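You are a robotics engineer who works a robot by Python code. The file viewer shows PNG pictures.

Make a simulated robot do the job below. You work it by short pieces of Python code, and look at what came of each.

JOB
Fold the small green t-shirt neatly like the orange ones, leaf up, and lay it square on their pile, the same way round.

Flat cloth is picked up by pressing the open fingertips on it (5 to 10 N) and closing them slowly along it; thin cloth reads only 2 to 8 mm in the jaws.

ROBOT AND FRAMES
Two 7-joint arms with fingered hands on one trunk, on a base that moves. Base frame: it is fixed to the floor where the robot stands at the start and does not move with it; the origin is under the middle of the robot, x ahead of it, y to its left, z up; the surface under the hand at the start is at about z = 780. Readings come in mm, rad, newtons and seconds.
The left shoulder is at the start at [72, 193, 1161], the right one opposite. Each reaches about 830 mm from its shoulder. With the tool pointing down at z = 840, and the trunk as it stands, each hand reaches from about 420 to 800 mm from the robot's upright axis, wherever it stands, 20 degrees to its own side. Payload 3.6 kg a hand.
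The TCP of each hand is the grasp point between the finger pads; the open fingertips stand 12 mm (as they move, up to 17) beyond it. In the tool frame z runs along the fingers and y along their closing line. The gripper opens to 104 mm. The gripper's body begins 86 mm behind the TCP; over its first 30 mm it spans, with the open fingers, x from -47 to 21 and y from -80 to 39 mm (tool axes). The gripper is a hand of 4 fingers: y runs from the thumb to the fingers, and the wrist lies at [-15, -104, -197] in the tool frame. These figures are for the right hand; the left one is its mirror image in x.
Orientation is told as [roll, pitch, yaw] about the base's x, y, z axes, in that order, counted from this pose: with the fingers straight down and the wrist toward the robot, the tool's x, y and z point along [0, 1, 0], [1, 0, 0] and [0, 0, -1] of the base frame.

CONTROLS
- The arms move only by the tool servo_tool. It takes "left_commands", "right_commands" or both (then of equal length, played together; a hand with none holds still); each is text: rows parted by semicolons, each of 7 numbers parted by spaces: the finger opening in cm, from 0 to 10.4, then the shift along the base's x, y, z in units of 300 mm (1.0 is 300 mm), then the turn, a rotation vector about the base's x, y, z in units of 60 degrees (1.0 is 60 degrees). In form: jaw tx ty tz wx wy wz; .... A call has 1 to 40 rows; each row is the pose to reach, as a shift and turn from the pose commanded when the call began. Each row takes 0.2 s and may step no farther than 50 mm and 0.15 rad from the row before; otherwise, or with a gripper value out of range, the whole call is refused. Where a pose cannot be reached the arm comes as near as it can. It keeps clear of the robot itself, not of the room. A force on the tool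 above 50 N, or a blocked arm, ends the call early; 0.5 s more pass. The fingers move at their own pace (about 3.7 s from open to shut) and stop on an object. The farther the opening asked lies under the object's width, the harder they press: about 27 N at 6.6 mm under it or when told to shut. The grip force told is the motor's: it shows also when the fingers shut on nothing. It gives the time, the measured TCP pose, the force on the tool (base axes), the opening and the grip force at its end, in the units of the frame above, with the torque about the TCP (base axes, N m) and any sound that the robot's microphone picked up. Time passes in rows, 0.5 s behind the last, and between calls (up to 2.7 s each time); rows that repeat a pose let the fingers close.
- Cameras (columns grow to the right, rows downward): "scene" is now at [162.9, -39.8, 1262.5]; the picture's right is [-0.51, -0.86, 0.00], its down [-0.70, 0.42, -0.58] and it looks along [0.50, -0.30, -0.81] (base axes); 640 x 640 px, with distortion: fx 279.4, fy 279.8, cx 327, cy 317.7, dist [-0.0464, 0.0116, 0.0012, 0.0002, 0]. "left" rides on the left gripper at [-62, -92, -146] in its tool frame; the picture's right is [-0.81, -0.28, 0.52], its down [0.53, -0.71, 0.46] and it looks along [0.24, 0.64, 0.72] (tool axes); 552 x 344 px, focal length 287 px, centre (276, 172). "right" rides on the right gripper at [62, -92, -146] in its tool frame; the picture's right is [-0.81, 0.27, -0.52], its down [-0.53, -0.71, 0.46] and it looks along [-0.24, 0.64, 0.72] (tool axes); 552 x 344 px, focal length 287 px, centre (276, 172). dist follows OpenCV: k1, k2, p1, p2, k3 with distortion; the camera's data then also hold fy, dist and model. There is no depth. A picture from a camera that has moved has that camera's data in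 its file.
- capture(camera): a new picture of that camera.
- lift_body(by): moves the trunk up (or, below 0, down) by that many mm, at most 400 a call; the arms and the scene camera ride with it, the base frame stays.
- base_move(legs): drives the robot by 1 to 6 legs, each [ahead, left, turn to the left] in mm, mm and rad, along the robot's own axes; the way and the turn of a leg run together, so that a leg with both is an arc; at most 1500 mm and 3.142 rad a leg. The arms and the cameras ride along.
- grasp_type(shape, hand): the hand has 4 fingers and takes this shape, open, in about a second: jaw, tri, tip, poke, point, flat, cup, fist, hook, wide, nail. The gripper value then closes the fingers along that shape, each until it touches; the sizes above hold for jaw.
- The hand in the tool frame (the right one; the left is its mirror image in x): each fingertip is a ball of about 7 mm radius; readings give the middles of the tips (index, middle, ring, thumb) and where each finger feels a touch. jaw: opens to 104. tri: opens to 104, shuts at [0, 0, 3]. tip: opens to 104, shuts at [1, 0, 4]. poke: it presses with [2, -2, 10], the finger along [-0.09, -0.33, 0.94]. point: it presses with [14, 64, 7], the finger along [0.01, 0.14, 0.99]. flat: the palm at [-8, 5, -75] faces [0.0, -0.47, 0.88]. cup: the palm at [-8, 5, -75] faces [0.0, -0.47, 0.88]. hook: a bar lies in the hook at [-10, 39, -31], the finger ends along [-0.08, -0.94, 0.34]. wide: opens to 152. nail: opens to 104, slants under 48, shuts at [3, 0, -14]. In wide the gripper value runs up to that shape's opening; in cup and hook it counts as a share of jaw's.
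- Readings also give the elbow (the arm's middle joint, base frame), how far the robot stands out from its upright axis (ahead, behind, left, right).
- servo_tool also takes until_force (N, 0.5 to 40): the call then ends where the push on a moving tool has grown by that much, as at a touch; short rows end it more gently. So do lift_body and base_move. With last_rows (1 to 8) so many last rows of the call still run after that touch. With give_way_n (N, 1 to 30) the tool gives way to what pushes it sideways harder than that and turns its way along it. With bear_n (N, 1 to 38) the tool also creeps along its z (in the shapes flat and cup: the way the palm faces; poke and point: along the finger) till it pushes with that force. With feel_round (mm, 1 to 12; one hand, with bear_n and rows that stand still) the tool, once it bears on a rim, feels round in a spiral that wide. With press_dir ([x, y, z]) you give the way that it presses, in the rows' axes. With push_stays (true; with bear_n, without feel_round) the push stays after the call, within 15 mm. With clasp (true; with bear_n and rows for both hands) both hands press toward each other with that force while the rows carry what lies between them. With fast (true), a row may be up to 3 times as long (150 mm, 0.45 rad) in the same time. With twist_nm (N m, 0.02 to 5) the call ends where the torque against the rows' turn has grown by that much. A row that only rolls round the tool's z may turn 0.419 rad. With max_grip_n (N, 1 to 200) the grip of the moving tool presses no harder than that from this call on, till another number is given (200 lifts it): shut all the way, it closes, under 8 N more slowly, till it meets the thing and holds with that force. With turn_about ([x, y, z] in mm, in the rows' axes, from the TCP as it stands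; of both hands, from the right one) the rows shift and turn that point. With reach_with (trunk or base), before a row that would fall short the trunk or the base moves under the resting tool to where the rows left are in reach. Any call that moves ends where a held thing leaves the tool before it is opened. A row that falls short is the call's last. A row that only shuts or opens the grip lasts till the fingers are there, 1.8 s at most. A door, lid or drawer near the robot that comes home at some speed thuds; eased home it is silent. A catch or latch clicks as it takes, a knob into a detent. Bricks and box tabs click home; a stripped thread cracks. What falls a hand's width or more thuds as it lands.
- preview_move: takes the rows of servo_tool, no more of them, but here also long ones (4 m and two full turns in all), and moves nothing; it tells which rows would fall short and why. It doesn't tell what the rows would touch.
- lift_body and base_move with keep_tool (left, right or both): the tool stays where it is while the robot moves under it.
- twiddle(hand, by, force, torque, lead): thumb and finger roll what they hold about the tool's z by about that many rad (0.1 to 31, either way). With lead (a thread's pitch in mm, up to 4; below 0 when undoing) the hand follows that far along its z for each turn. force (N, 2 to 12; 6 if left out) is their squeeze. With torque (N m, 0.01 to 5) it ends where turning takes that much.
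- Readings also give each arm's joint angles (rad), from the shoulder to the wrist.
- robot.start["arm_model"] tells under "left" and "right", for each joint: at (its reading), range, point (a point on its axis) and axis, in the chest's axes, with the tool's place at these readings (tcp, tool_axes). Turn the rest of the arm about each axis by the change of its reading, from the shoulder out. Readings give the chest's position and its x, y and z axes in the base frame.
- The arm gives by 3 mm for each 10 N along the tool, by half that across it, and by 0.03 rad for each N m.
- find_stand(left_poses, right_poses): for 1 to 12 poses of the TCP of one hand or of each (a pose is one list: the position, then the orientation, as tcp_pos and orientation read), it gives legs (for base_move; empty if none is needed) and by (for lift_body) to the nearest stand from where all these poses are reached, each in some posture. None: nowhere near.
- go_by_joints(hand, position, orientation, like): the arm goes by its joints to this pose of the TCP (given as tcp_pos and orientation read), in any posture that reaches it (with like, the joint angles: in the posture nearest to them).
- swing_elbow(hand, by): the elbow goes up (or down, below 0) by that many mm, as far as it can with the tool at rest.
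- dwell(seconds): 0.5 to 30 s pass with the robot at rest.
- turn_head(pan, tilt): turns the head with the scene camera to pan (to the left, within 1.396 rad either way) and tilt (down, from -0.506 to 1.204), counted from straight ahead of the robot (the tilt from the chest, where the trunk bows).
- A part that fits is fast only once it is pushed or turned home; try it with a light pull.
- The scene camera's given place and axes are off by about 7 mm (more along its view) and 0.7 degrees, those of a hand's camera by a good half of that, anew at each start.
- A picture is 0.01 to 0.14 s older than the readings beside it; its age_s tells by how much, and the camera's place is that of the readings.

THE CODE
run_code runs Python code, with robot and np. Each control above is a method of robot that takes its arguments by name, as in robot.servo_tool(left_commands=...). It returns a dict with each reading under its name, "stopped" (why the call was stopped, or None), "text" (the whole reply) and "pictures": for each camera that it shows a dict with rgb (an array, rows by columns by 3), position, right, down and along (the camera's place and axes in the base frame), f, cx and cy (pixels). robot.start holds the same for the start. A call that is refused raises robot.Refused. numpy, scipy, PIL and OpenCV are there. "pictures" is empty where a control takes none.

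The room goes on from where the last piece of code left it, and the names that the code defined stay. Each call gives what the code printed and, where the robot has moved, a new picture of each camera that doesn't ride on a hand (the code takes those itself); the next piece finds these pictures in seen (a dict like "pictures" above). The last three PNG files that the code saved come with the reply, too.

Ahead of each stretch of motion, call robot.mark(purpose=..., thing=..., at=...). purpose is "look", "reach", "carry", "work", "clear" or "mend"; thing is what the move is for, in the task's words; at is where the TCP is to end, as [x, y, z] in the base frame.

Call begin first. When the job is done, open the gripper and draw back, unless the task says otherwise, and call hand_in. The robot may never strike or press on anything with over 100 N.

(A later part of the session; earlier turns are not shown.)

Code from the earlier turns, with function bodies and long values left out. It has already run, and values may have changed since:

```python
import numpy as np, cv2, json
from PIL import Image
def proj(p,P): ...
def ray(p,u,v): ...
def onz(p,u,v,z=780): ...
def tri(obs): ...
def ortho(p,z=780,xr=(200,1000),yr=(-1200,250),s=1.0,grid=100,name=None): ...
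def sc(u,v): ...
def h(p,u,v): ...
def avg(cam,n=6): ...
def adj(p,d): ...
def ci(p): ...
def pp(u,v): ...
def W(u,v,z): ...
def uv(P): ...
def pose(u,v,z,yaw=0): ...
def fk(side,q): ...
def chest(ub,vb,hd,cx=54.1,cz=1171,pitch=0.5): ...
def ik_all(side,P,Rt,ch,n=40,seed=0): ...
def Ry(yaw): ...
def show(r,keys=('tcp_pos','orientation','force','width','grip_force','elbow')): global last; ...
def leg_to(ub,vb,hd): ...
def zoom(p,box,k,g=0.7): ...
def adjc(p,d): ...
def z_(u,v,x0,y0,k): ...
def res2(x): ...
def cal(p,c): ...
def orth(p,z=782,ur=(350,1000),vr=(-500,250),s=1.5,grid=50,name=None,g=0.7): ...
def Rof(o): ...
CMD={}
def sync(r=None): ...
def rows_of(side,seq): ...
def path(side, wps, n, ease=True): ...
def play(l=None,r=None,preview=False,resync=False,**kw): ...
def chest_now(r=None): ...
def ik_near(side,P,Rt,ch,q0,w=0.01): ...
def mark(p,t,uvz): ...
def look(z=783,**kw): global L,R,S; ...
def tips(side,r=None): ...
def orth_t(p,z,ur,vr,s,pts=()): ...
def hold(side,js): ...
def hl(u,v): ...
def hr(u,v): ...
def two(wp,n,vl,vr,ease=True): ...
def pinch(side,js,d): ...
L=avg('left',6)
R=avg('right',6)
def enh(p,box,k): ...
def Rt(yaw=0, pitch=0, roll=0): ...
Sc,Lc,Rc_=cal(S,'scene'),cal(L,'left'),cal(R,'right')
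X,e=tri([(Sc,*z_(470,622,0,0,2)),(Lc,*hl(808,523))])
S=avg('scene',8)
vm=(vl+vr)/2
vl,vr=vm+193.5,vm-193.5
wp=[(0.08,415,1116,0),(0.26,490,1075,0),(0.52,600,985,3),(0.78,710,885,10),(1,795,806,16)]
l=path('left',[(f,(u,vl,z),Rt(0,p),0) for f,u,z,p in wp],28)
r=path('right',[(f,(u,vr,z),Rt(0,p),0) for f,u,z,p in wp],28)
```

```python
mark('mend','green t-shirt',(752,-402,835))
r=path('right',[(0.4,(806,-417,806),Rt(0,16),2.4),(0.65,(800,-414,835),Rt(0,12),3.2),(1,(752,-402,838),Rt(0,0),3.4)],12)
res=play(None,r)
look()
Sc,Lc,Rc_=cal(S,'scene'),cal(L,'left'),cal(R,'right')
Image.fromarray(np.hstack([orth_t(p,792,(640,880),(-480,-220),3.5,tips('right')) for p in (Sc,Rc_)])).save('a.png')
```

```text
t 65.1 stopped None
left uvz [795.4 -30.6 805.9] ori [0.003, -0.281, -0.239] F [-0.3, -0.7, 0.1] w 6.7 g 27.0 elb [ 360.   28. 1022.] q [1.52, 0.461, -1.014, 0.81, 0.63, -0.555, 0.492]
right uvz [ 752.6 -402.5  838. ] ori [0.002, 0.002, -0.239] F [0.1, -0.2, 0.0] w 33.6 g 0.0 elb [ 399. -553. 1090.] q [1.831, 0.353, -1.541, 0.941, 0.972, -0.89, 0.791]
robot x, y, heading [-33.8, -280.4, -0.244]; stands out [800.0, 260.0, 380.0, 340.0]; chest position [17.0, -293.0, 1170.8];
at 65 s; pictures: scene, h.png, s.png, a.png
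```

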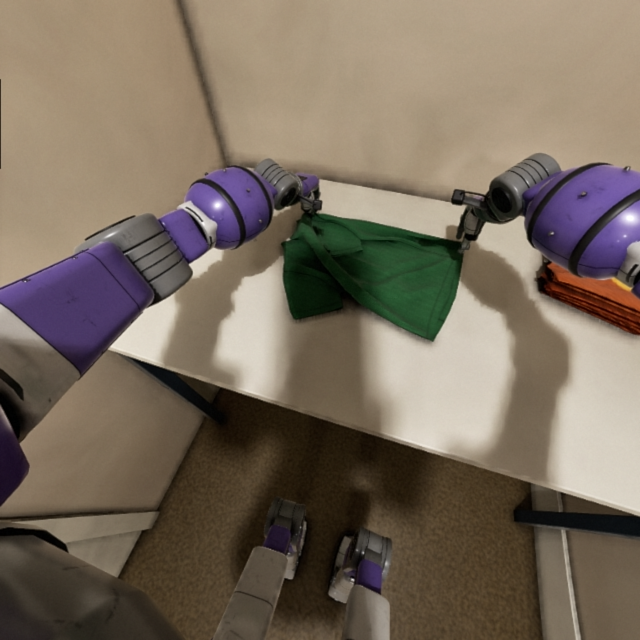

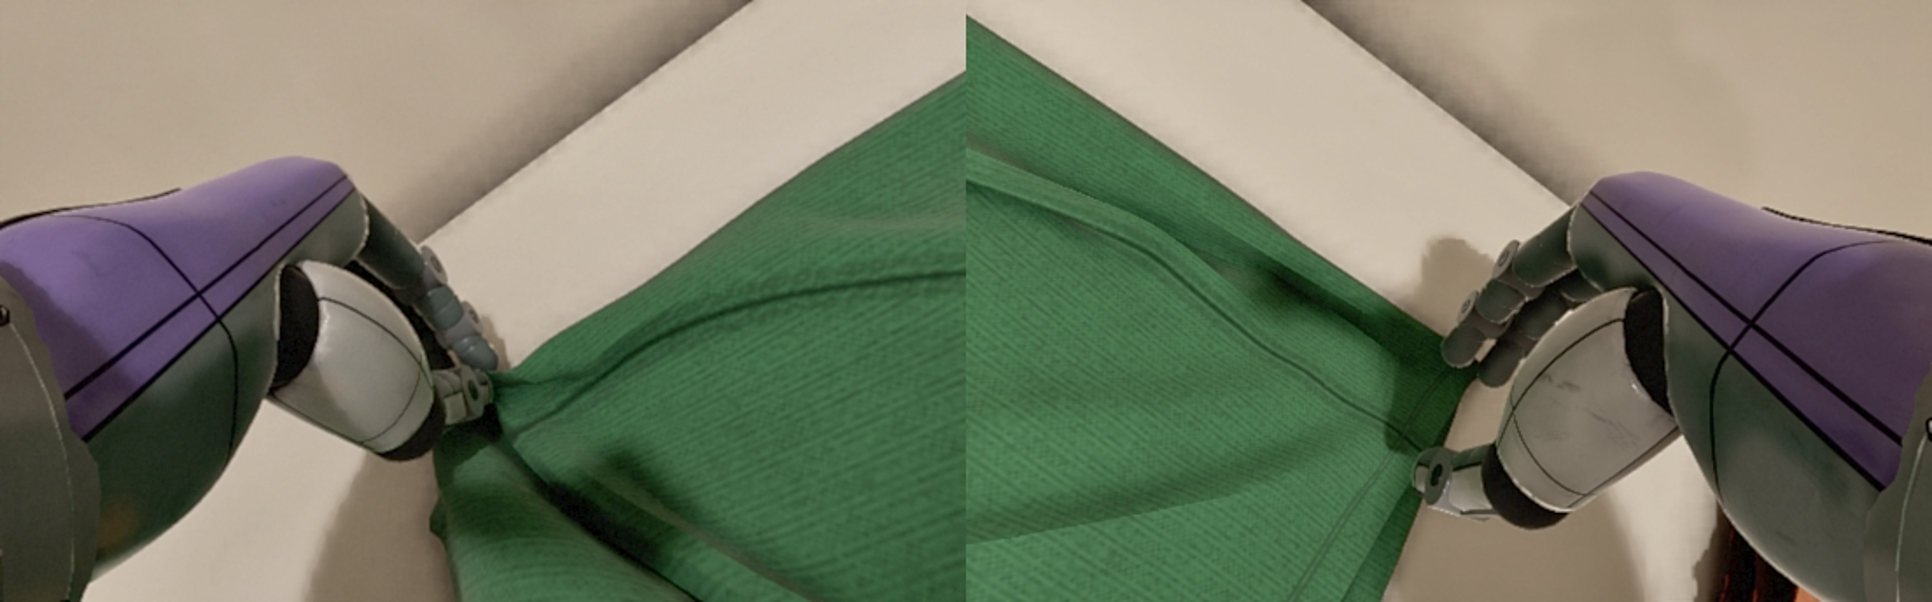

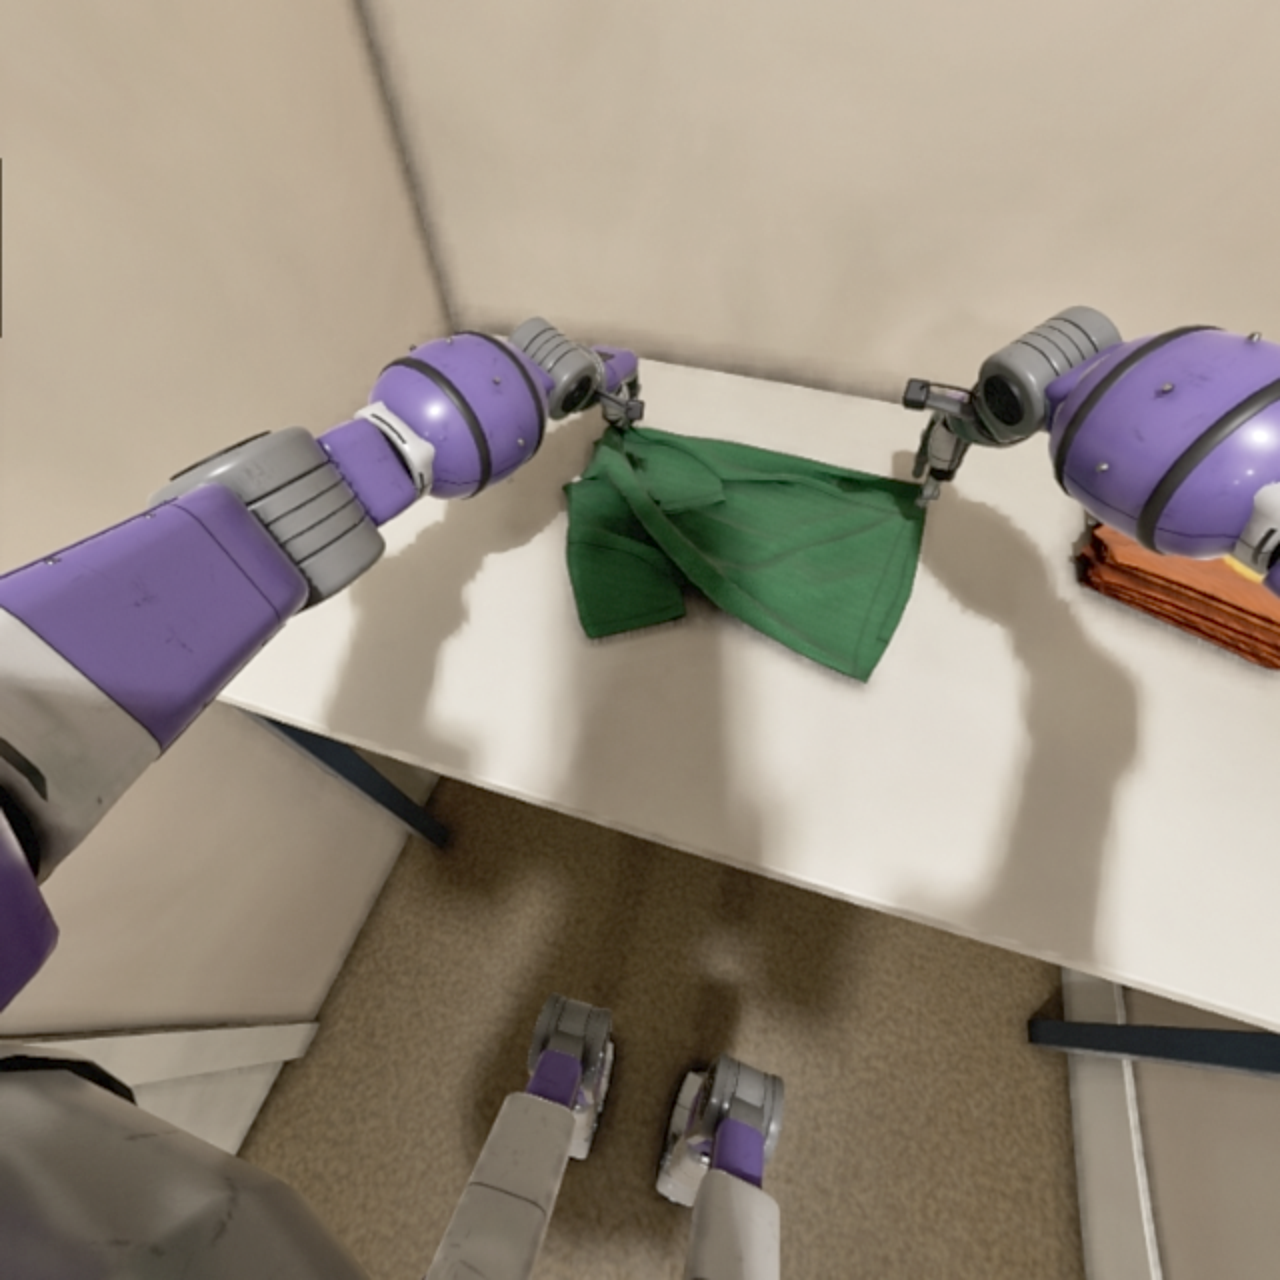

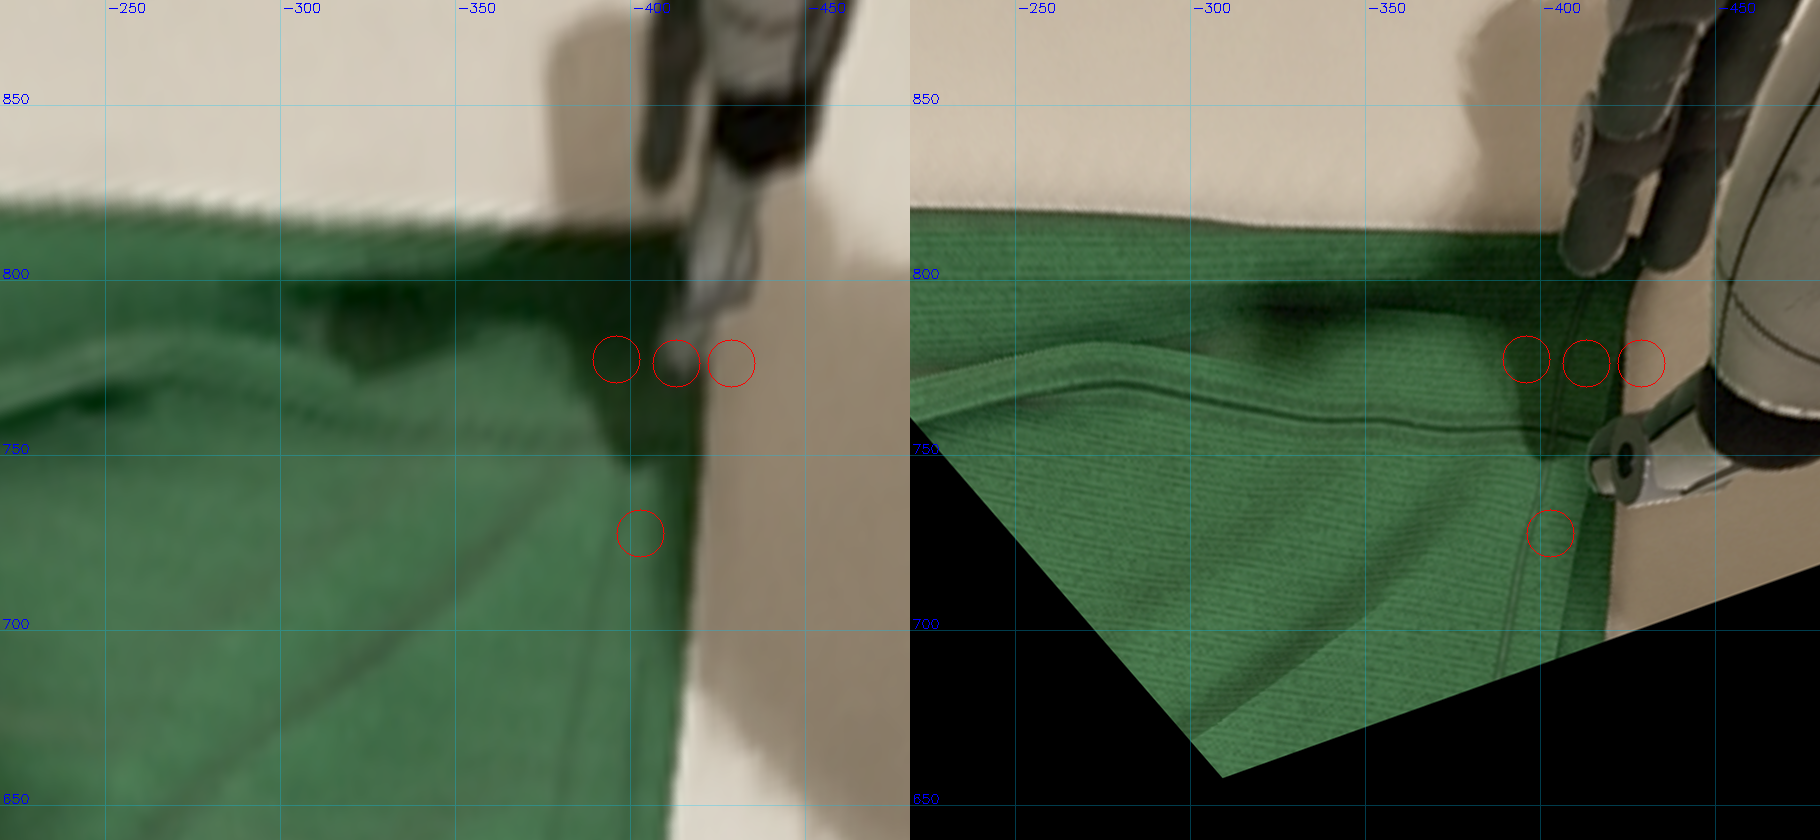

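```python
mark('reach','green t-shirt',(757,-394,796))
play(None,path('right',[(1,(757,-394,803),Ry(0),3.4)],4))
js=[3.4]*5+list(np.linspace(3.4,0,10)[1:])+[0,0]
res=play(None,hold('right',js),bear_n=5.5,resync=True)
print(res['right_fingertips'])
look()
```

```text
t 66.1 stopped None
left uvz [795.5 -30.6 805.8] ori [0.005, -0.281, -0.239] F [-0.3, -0.8, 0.0] w 6.7 g 26.3 elb [ 360.   28. 1022.] q [1.52, 0.461, -1.014, 0.81, 0.628, -0.555, 0.494]
right uvz [ 757.3 -393.3  802.6] ori [0.002, 0.003, -0.239] F [0.2, -0.1, 0.3] w 33.6 g 0.1 elb [ 399. -528. 1071.] q [1.773, 0.269, -1.534, 0.794, 0.963, -0.815, 0.75]
robot x, y, heading [-33.8, -280.4, -0.244]; stands out [800.0, 260.0, 380.0, 310.0]; chest position [17.1, -292.9, 1170.8]; 
t 70.9 stopped None
left uvz [795.1 -30.8 806.3] ori [0.005, -0.281, -0.239] F [-0.6, -0.7, 0.3] w 6.7 g 26.9 elb [ 360.   28. 1022.] q [1.52, 0.461, -1.014, 0.81, 0.628, -0.555, 0.492]
right uvz [ 758.2 -394.6  792.5] ori [0.002, -0.002, -0.241] F [-0.5, -1.6, 6.0] w 5.5 g 27.2 elb [ 398. -523. 1066.] q [1.752, 0.251, -1.527, 0.754, 0.953, -0.787, 0.738]
robot x, y, heading [-33.8, -280.4, -0.244]; stands out [800.0, 260.0, 380.0, 310.0]; chest position [16.4, -293.0, 1170.9]; 
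[[8.0, 9.5, 3.5], [-11.6, 8.1, 2.3], [-27.4, 4.9, 1.3], [1.4, -0.9, -0.1]]
at 71 s; pictures: scene, h.png, s.png
```

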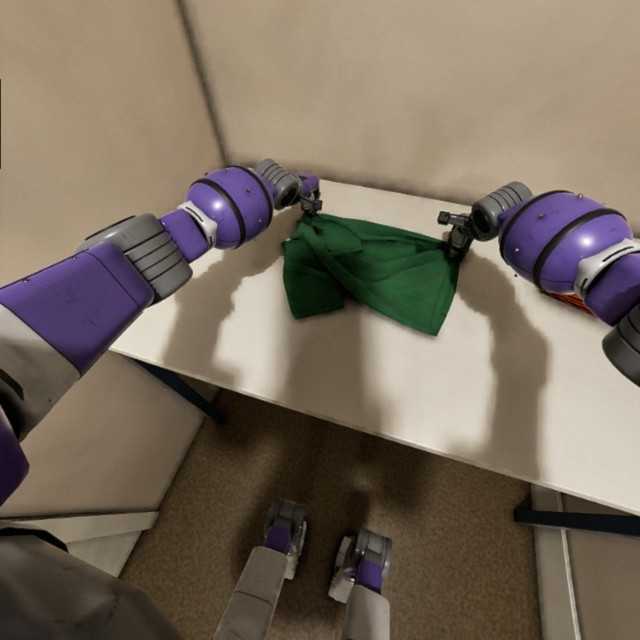

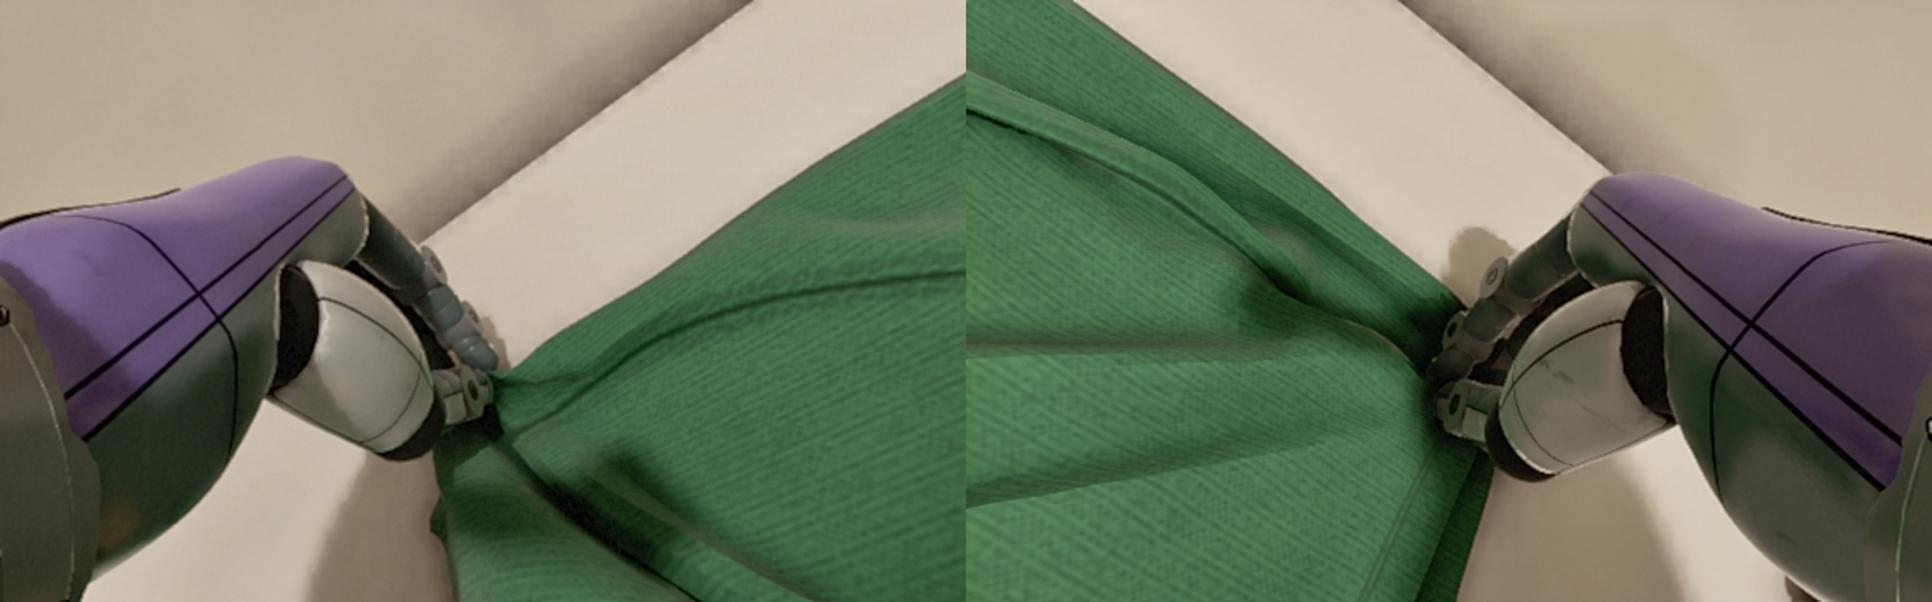

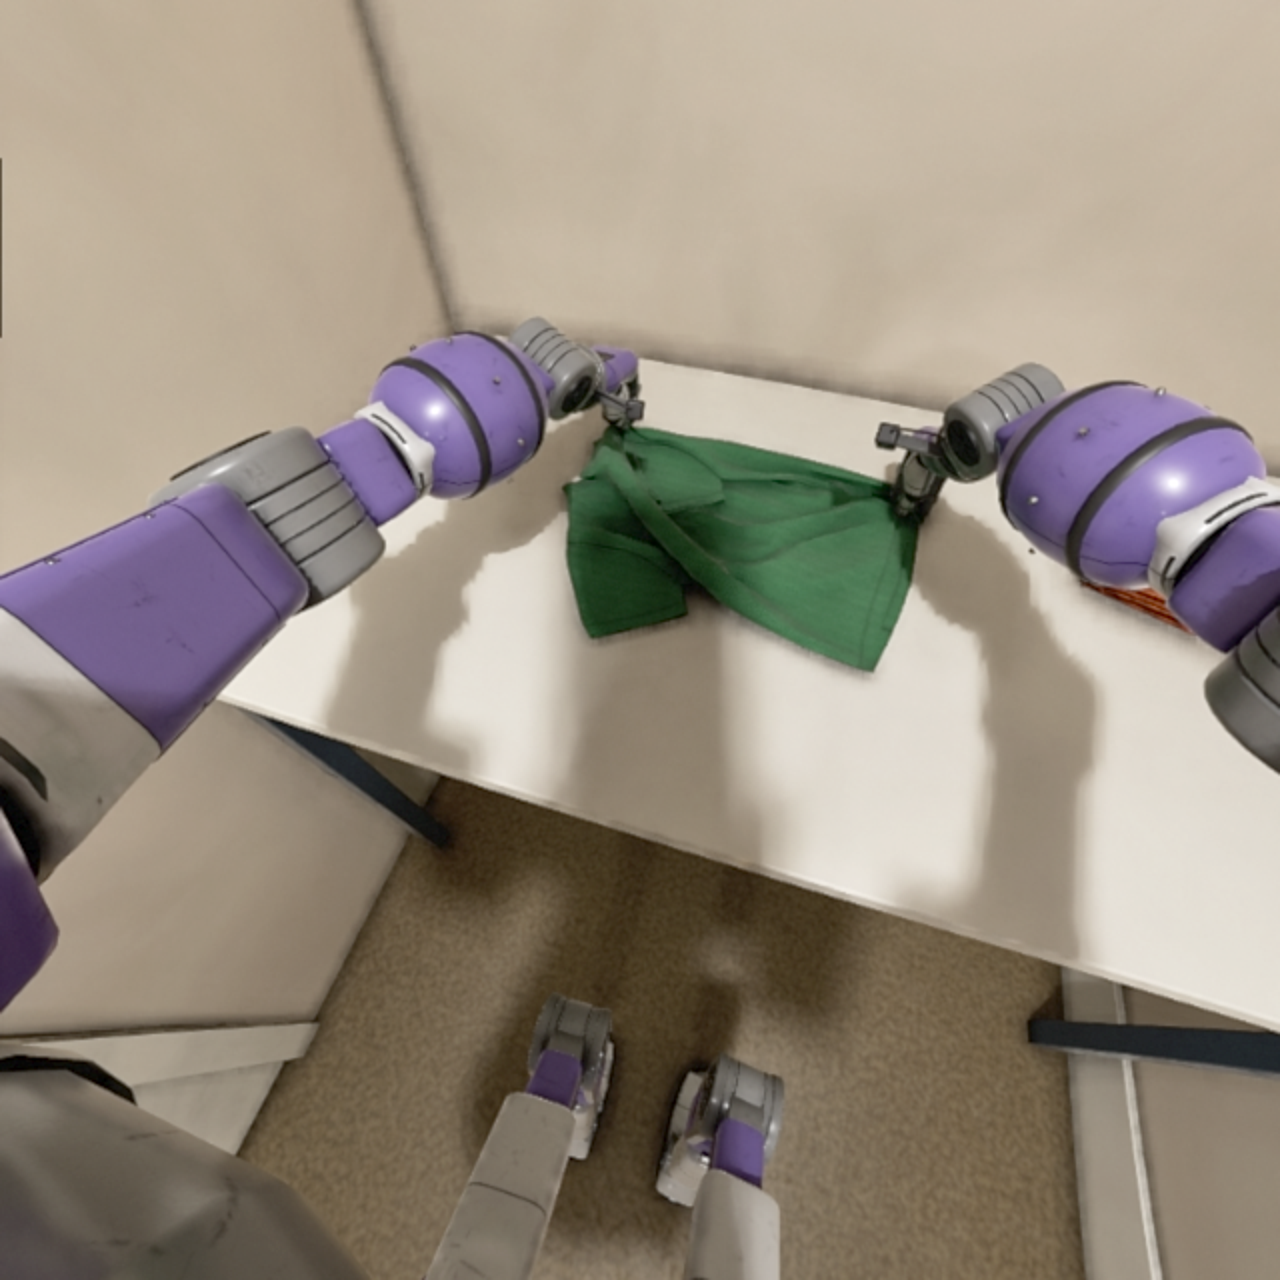

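```python
mark('mend','green t-shirt',(775,-412,890))
res=play(None,path('right',[(0.35,(762,-404,825),Ry(0),0),(1,(778,-412,893),Rt(0,10),0)],8),resync=True)
print(res['right_fingertips'])
look(); enh(avg('scene'),(265,190,495,360),7).save('b.png')
```

```text
t 73.0 stopped None
left uvz [795.5 -30.6 805.8] ori [0.003, -0.281, -0.239] F [-0.3, -1.1, 0.1] w 6.7 g 27.0 elb [ 360.   28. 1022.] q [1.518, 0.461, -1.014, 0.808, 0.63, -0.553, 0.492]
right uvz [ 776.7 -410.9  890.5] ori [-0.002, -0.166, -0.243] F [0.1, 0.4, -0.4] w 5.2 g 26.7 elb [ 395. -574. 1105.] q [1.873, 0.421, -1.52, 1.063, 0.813, -0.859, 0.909]
robot x, y, heading [-33.8, -280.4, -0.244]; stands out [800.0, 260.0, 380.0, 360.0]; chest position [17.1, -292.9, 1171.2]; 
[[8.0, 9.5, 3.5], [-11.6, 8.1, 2.3], [-27.4, 4.9, 1.3], [2.3, -0.2, 0.3]]
at 73 s; pictures: scene, h.png, s.png, b.png
```

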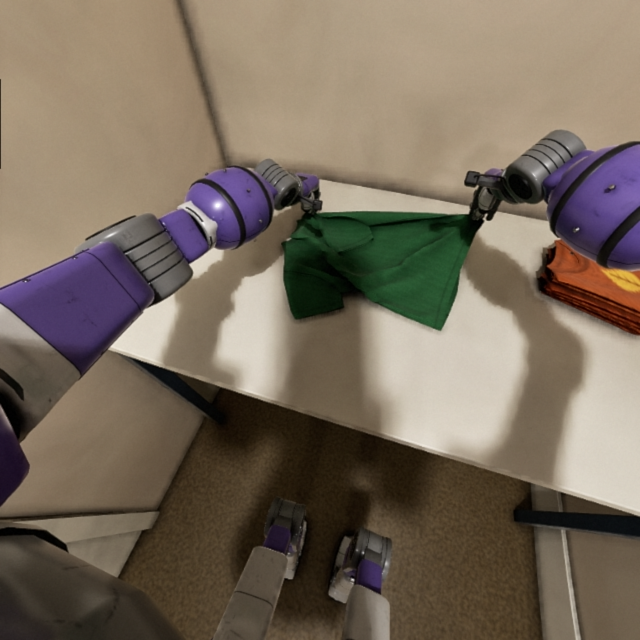

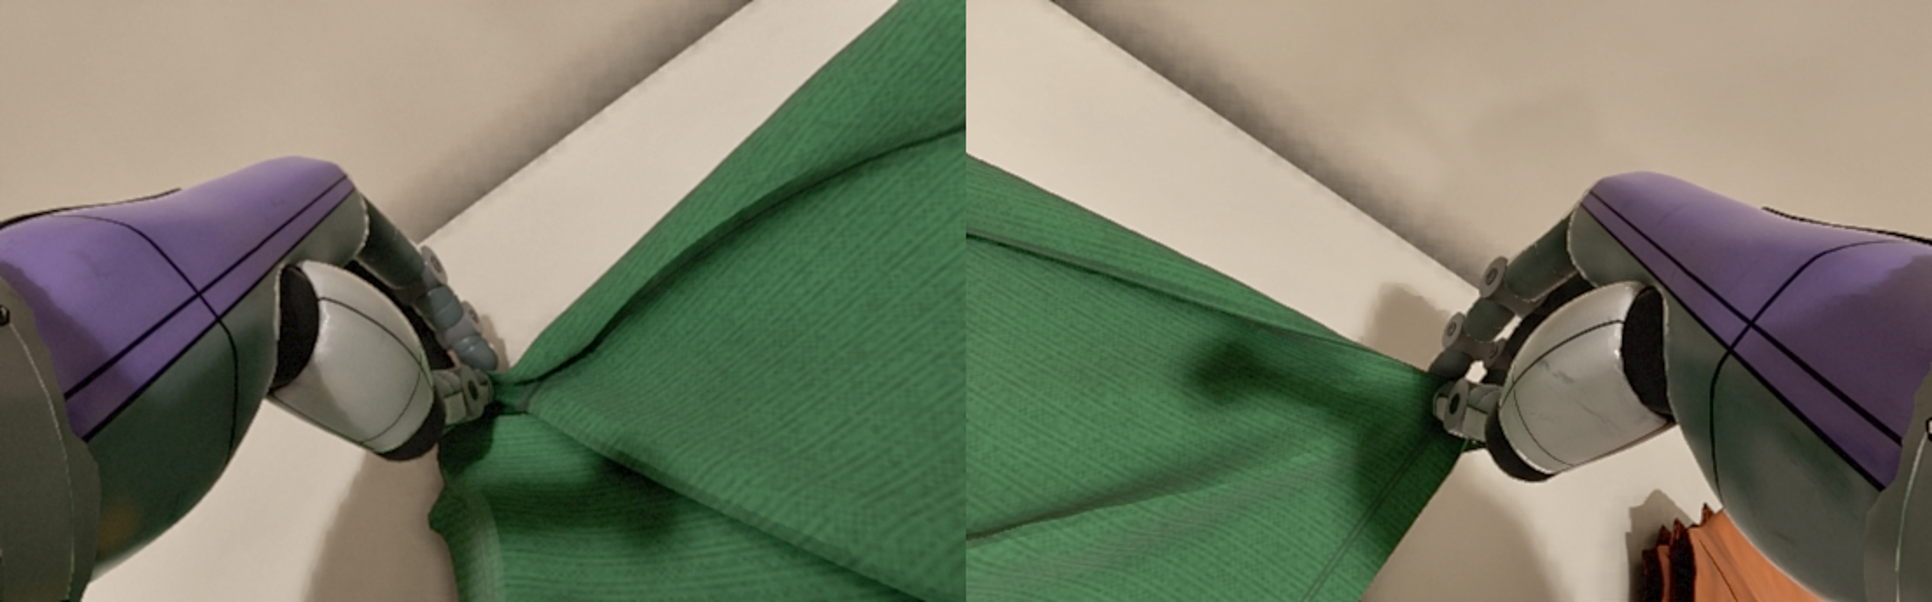

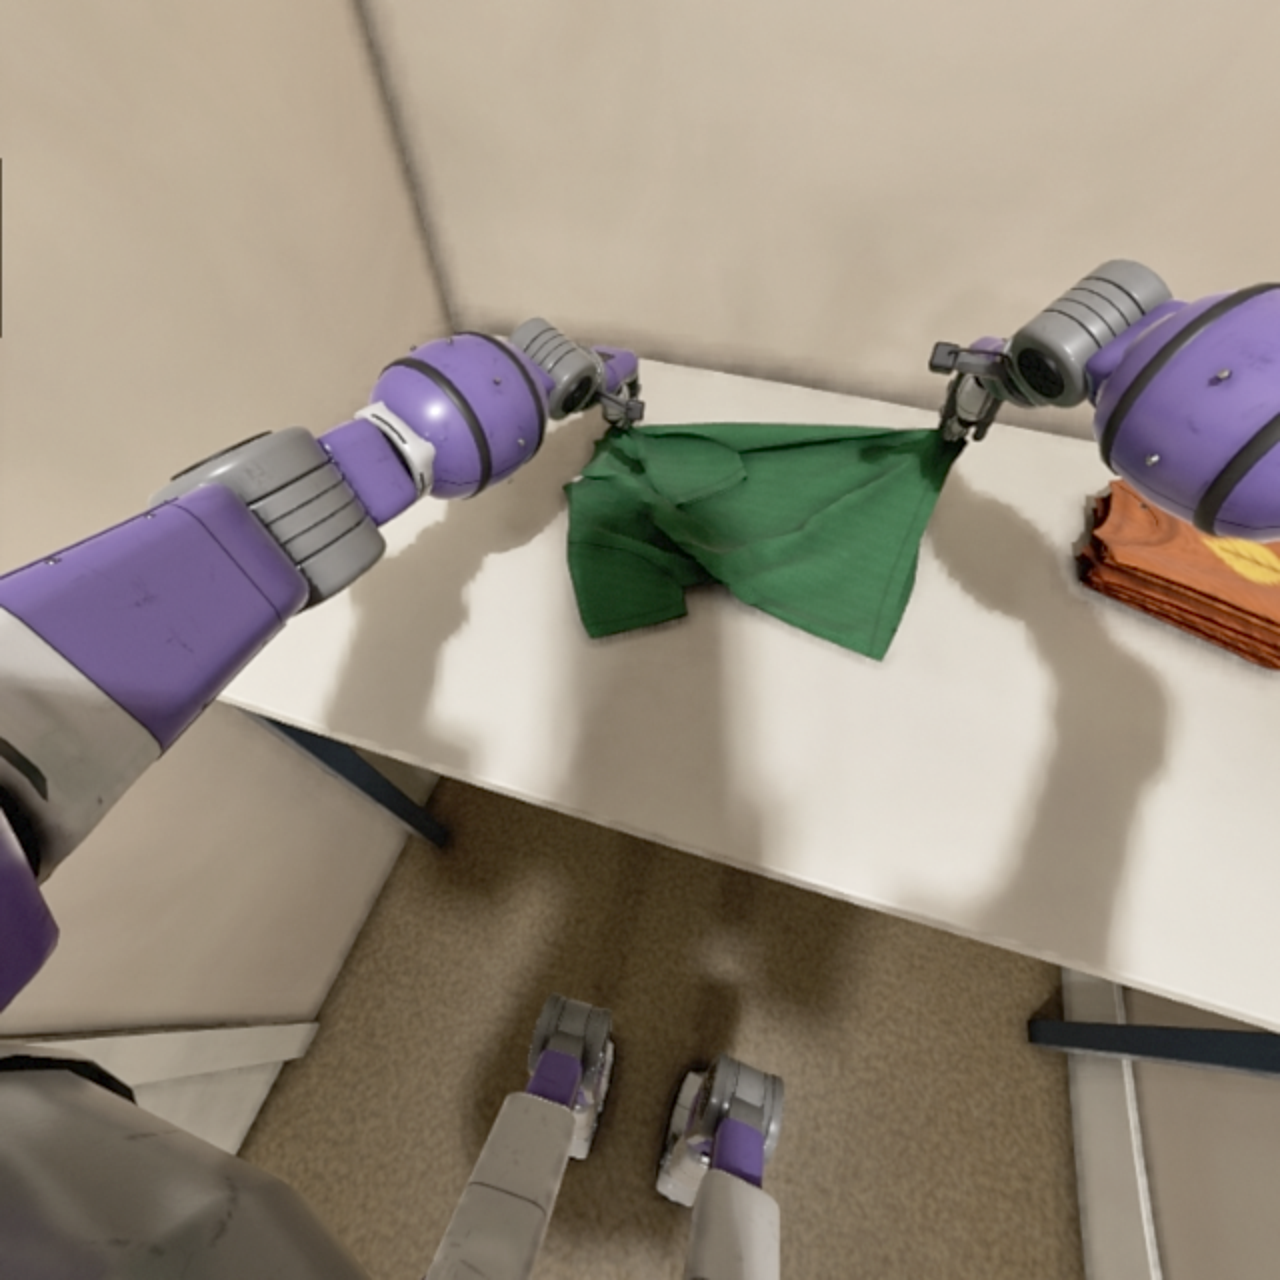

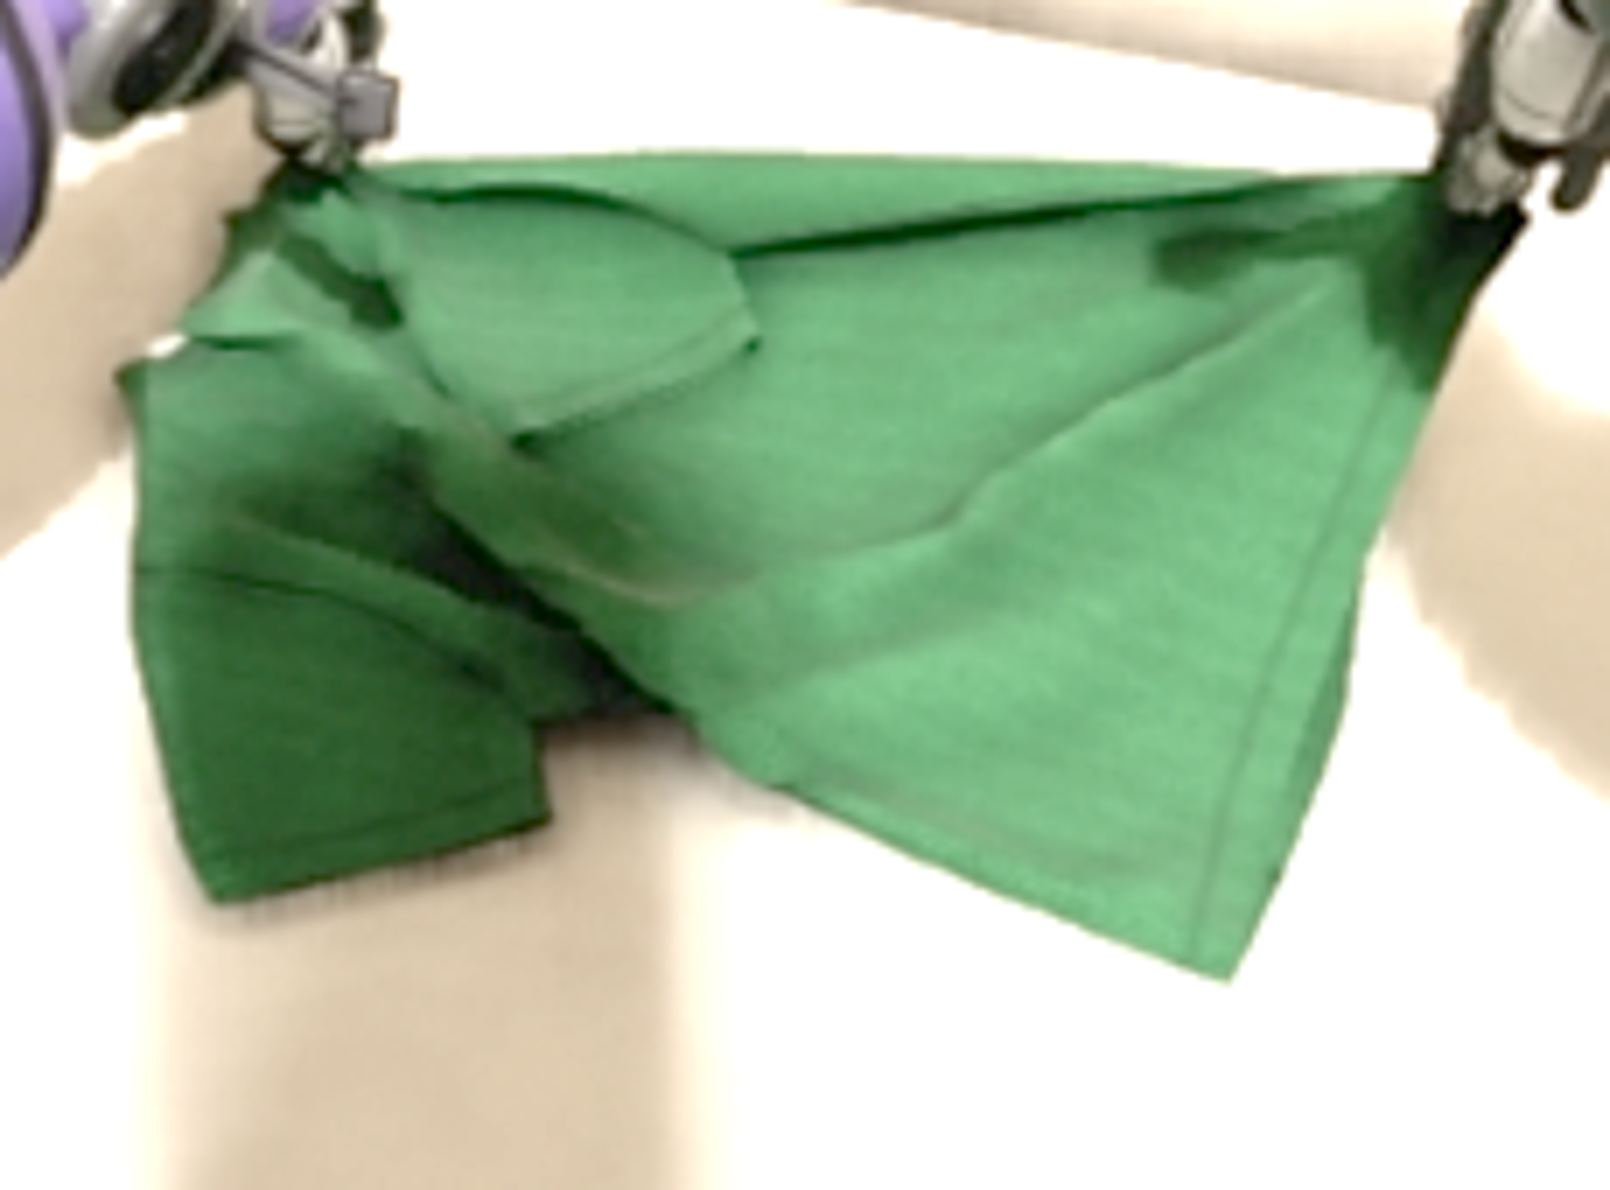

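```python
mark('mend','green t-shirt',(735,-100,880))
l=path('left',[(0.38,(806,-28,806),Rt(0,16),2.4),(0.6,(790,-30,848),Rt(0,12),3.2),(1,(635,-90,885),Rt(0,0),3.2)],14)
res=play(l,None)
show(robot.base_move(legs=[leg_to(130,-285,0)])); sync()
look(); enh(avg('scene'),(235,190,495,400),6).save('b.png')
```

```text
t 76.5 stopped None
left uvz [634.9 -89.9 884.6] ori [-0.005, 0.004, -0.243] F [-0.3, -0.6, 0.1] w 30.4 g 0.0 elb [ 315.  115. 1047.] q [1.51, 0.785, -1.047, 1.73, 0.735, -1.283, 0.846]
right uvz [ 776.9 -411.   890.6] ori [0.002, -0.173, -0.243] F [-0.1, 0.5, -0.5] w 5.2 g 27.0 elb [ 395. -575. 1104.] q [1.869, 0.426, -1.518, 1.07, 0.801, -0.853, 0.92]
robot x, y, heading [-33.8, -280.3, -0.244]; stands out [790.0, 260.0, 470.0, 360.0]; chest position [17.1, -293.0, 1171.3]; 
t 78.0 stopped None
left uvz [730.7 -91.4 884.2] ori [-0.005, 0.004, -0.239] F [-0.2, -0.5, 0.3] w 30.4 g 0.0 elb [ 409.  112. 1047.] q [1.511, 0.785, -1.047, 1.728, 0.735, -1.281, 0.845]
right uvz [ 874.4 -412.1  890.5] ori [-0.002, -0.169, -0.237] F [-0.3, 0.1, 0.0] w 5.2 g 27.1 elb [ 493. -577. 1105.] q [1.873, 0.422, -1.52, 1.063, 0.808, -0.855, 0.911]
robot x, y, heading [54.7, -308.7, -0.238]; stands out [790.0, 260.0, 470.0, 360.0]; chest position [110.0, -319.9, 1171.2];
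at 78 s; pictures: scene, h.png, s.png, b.png
```

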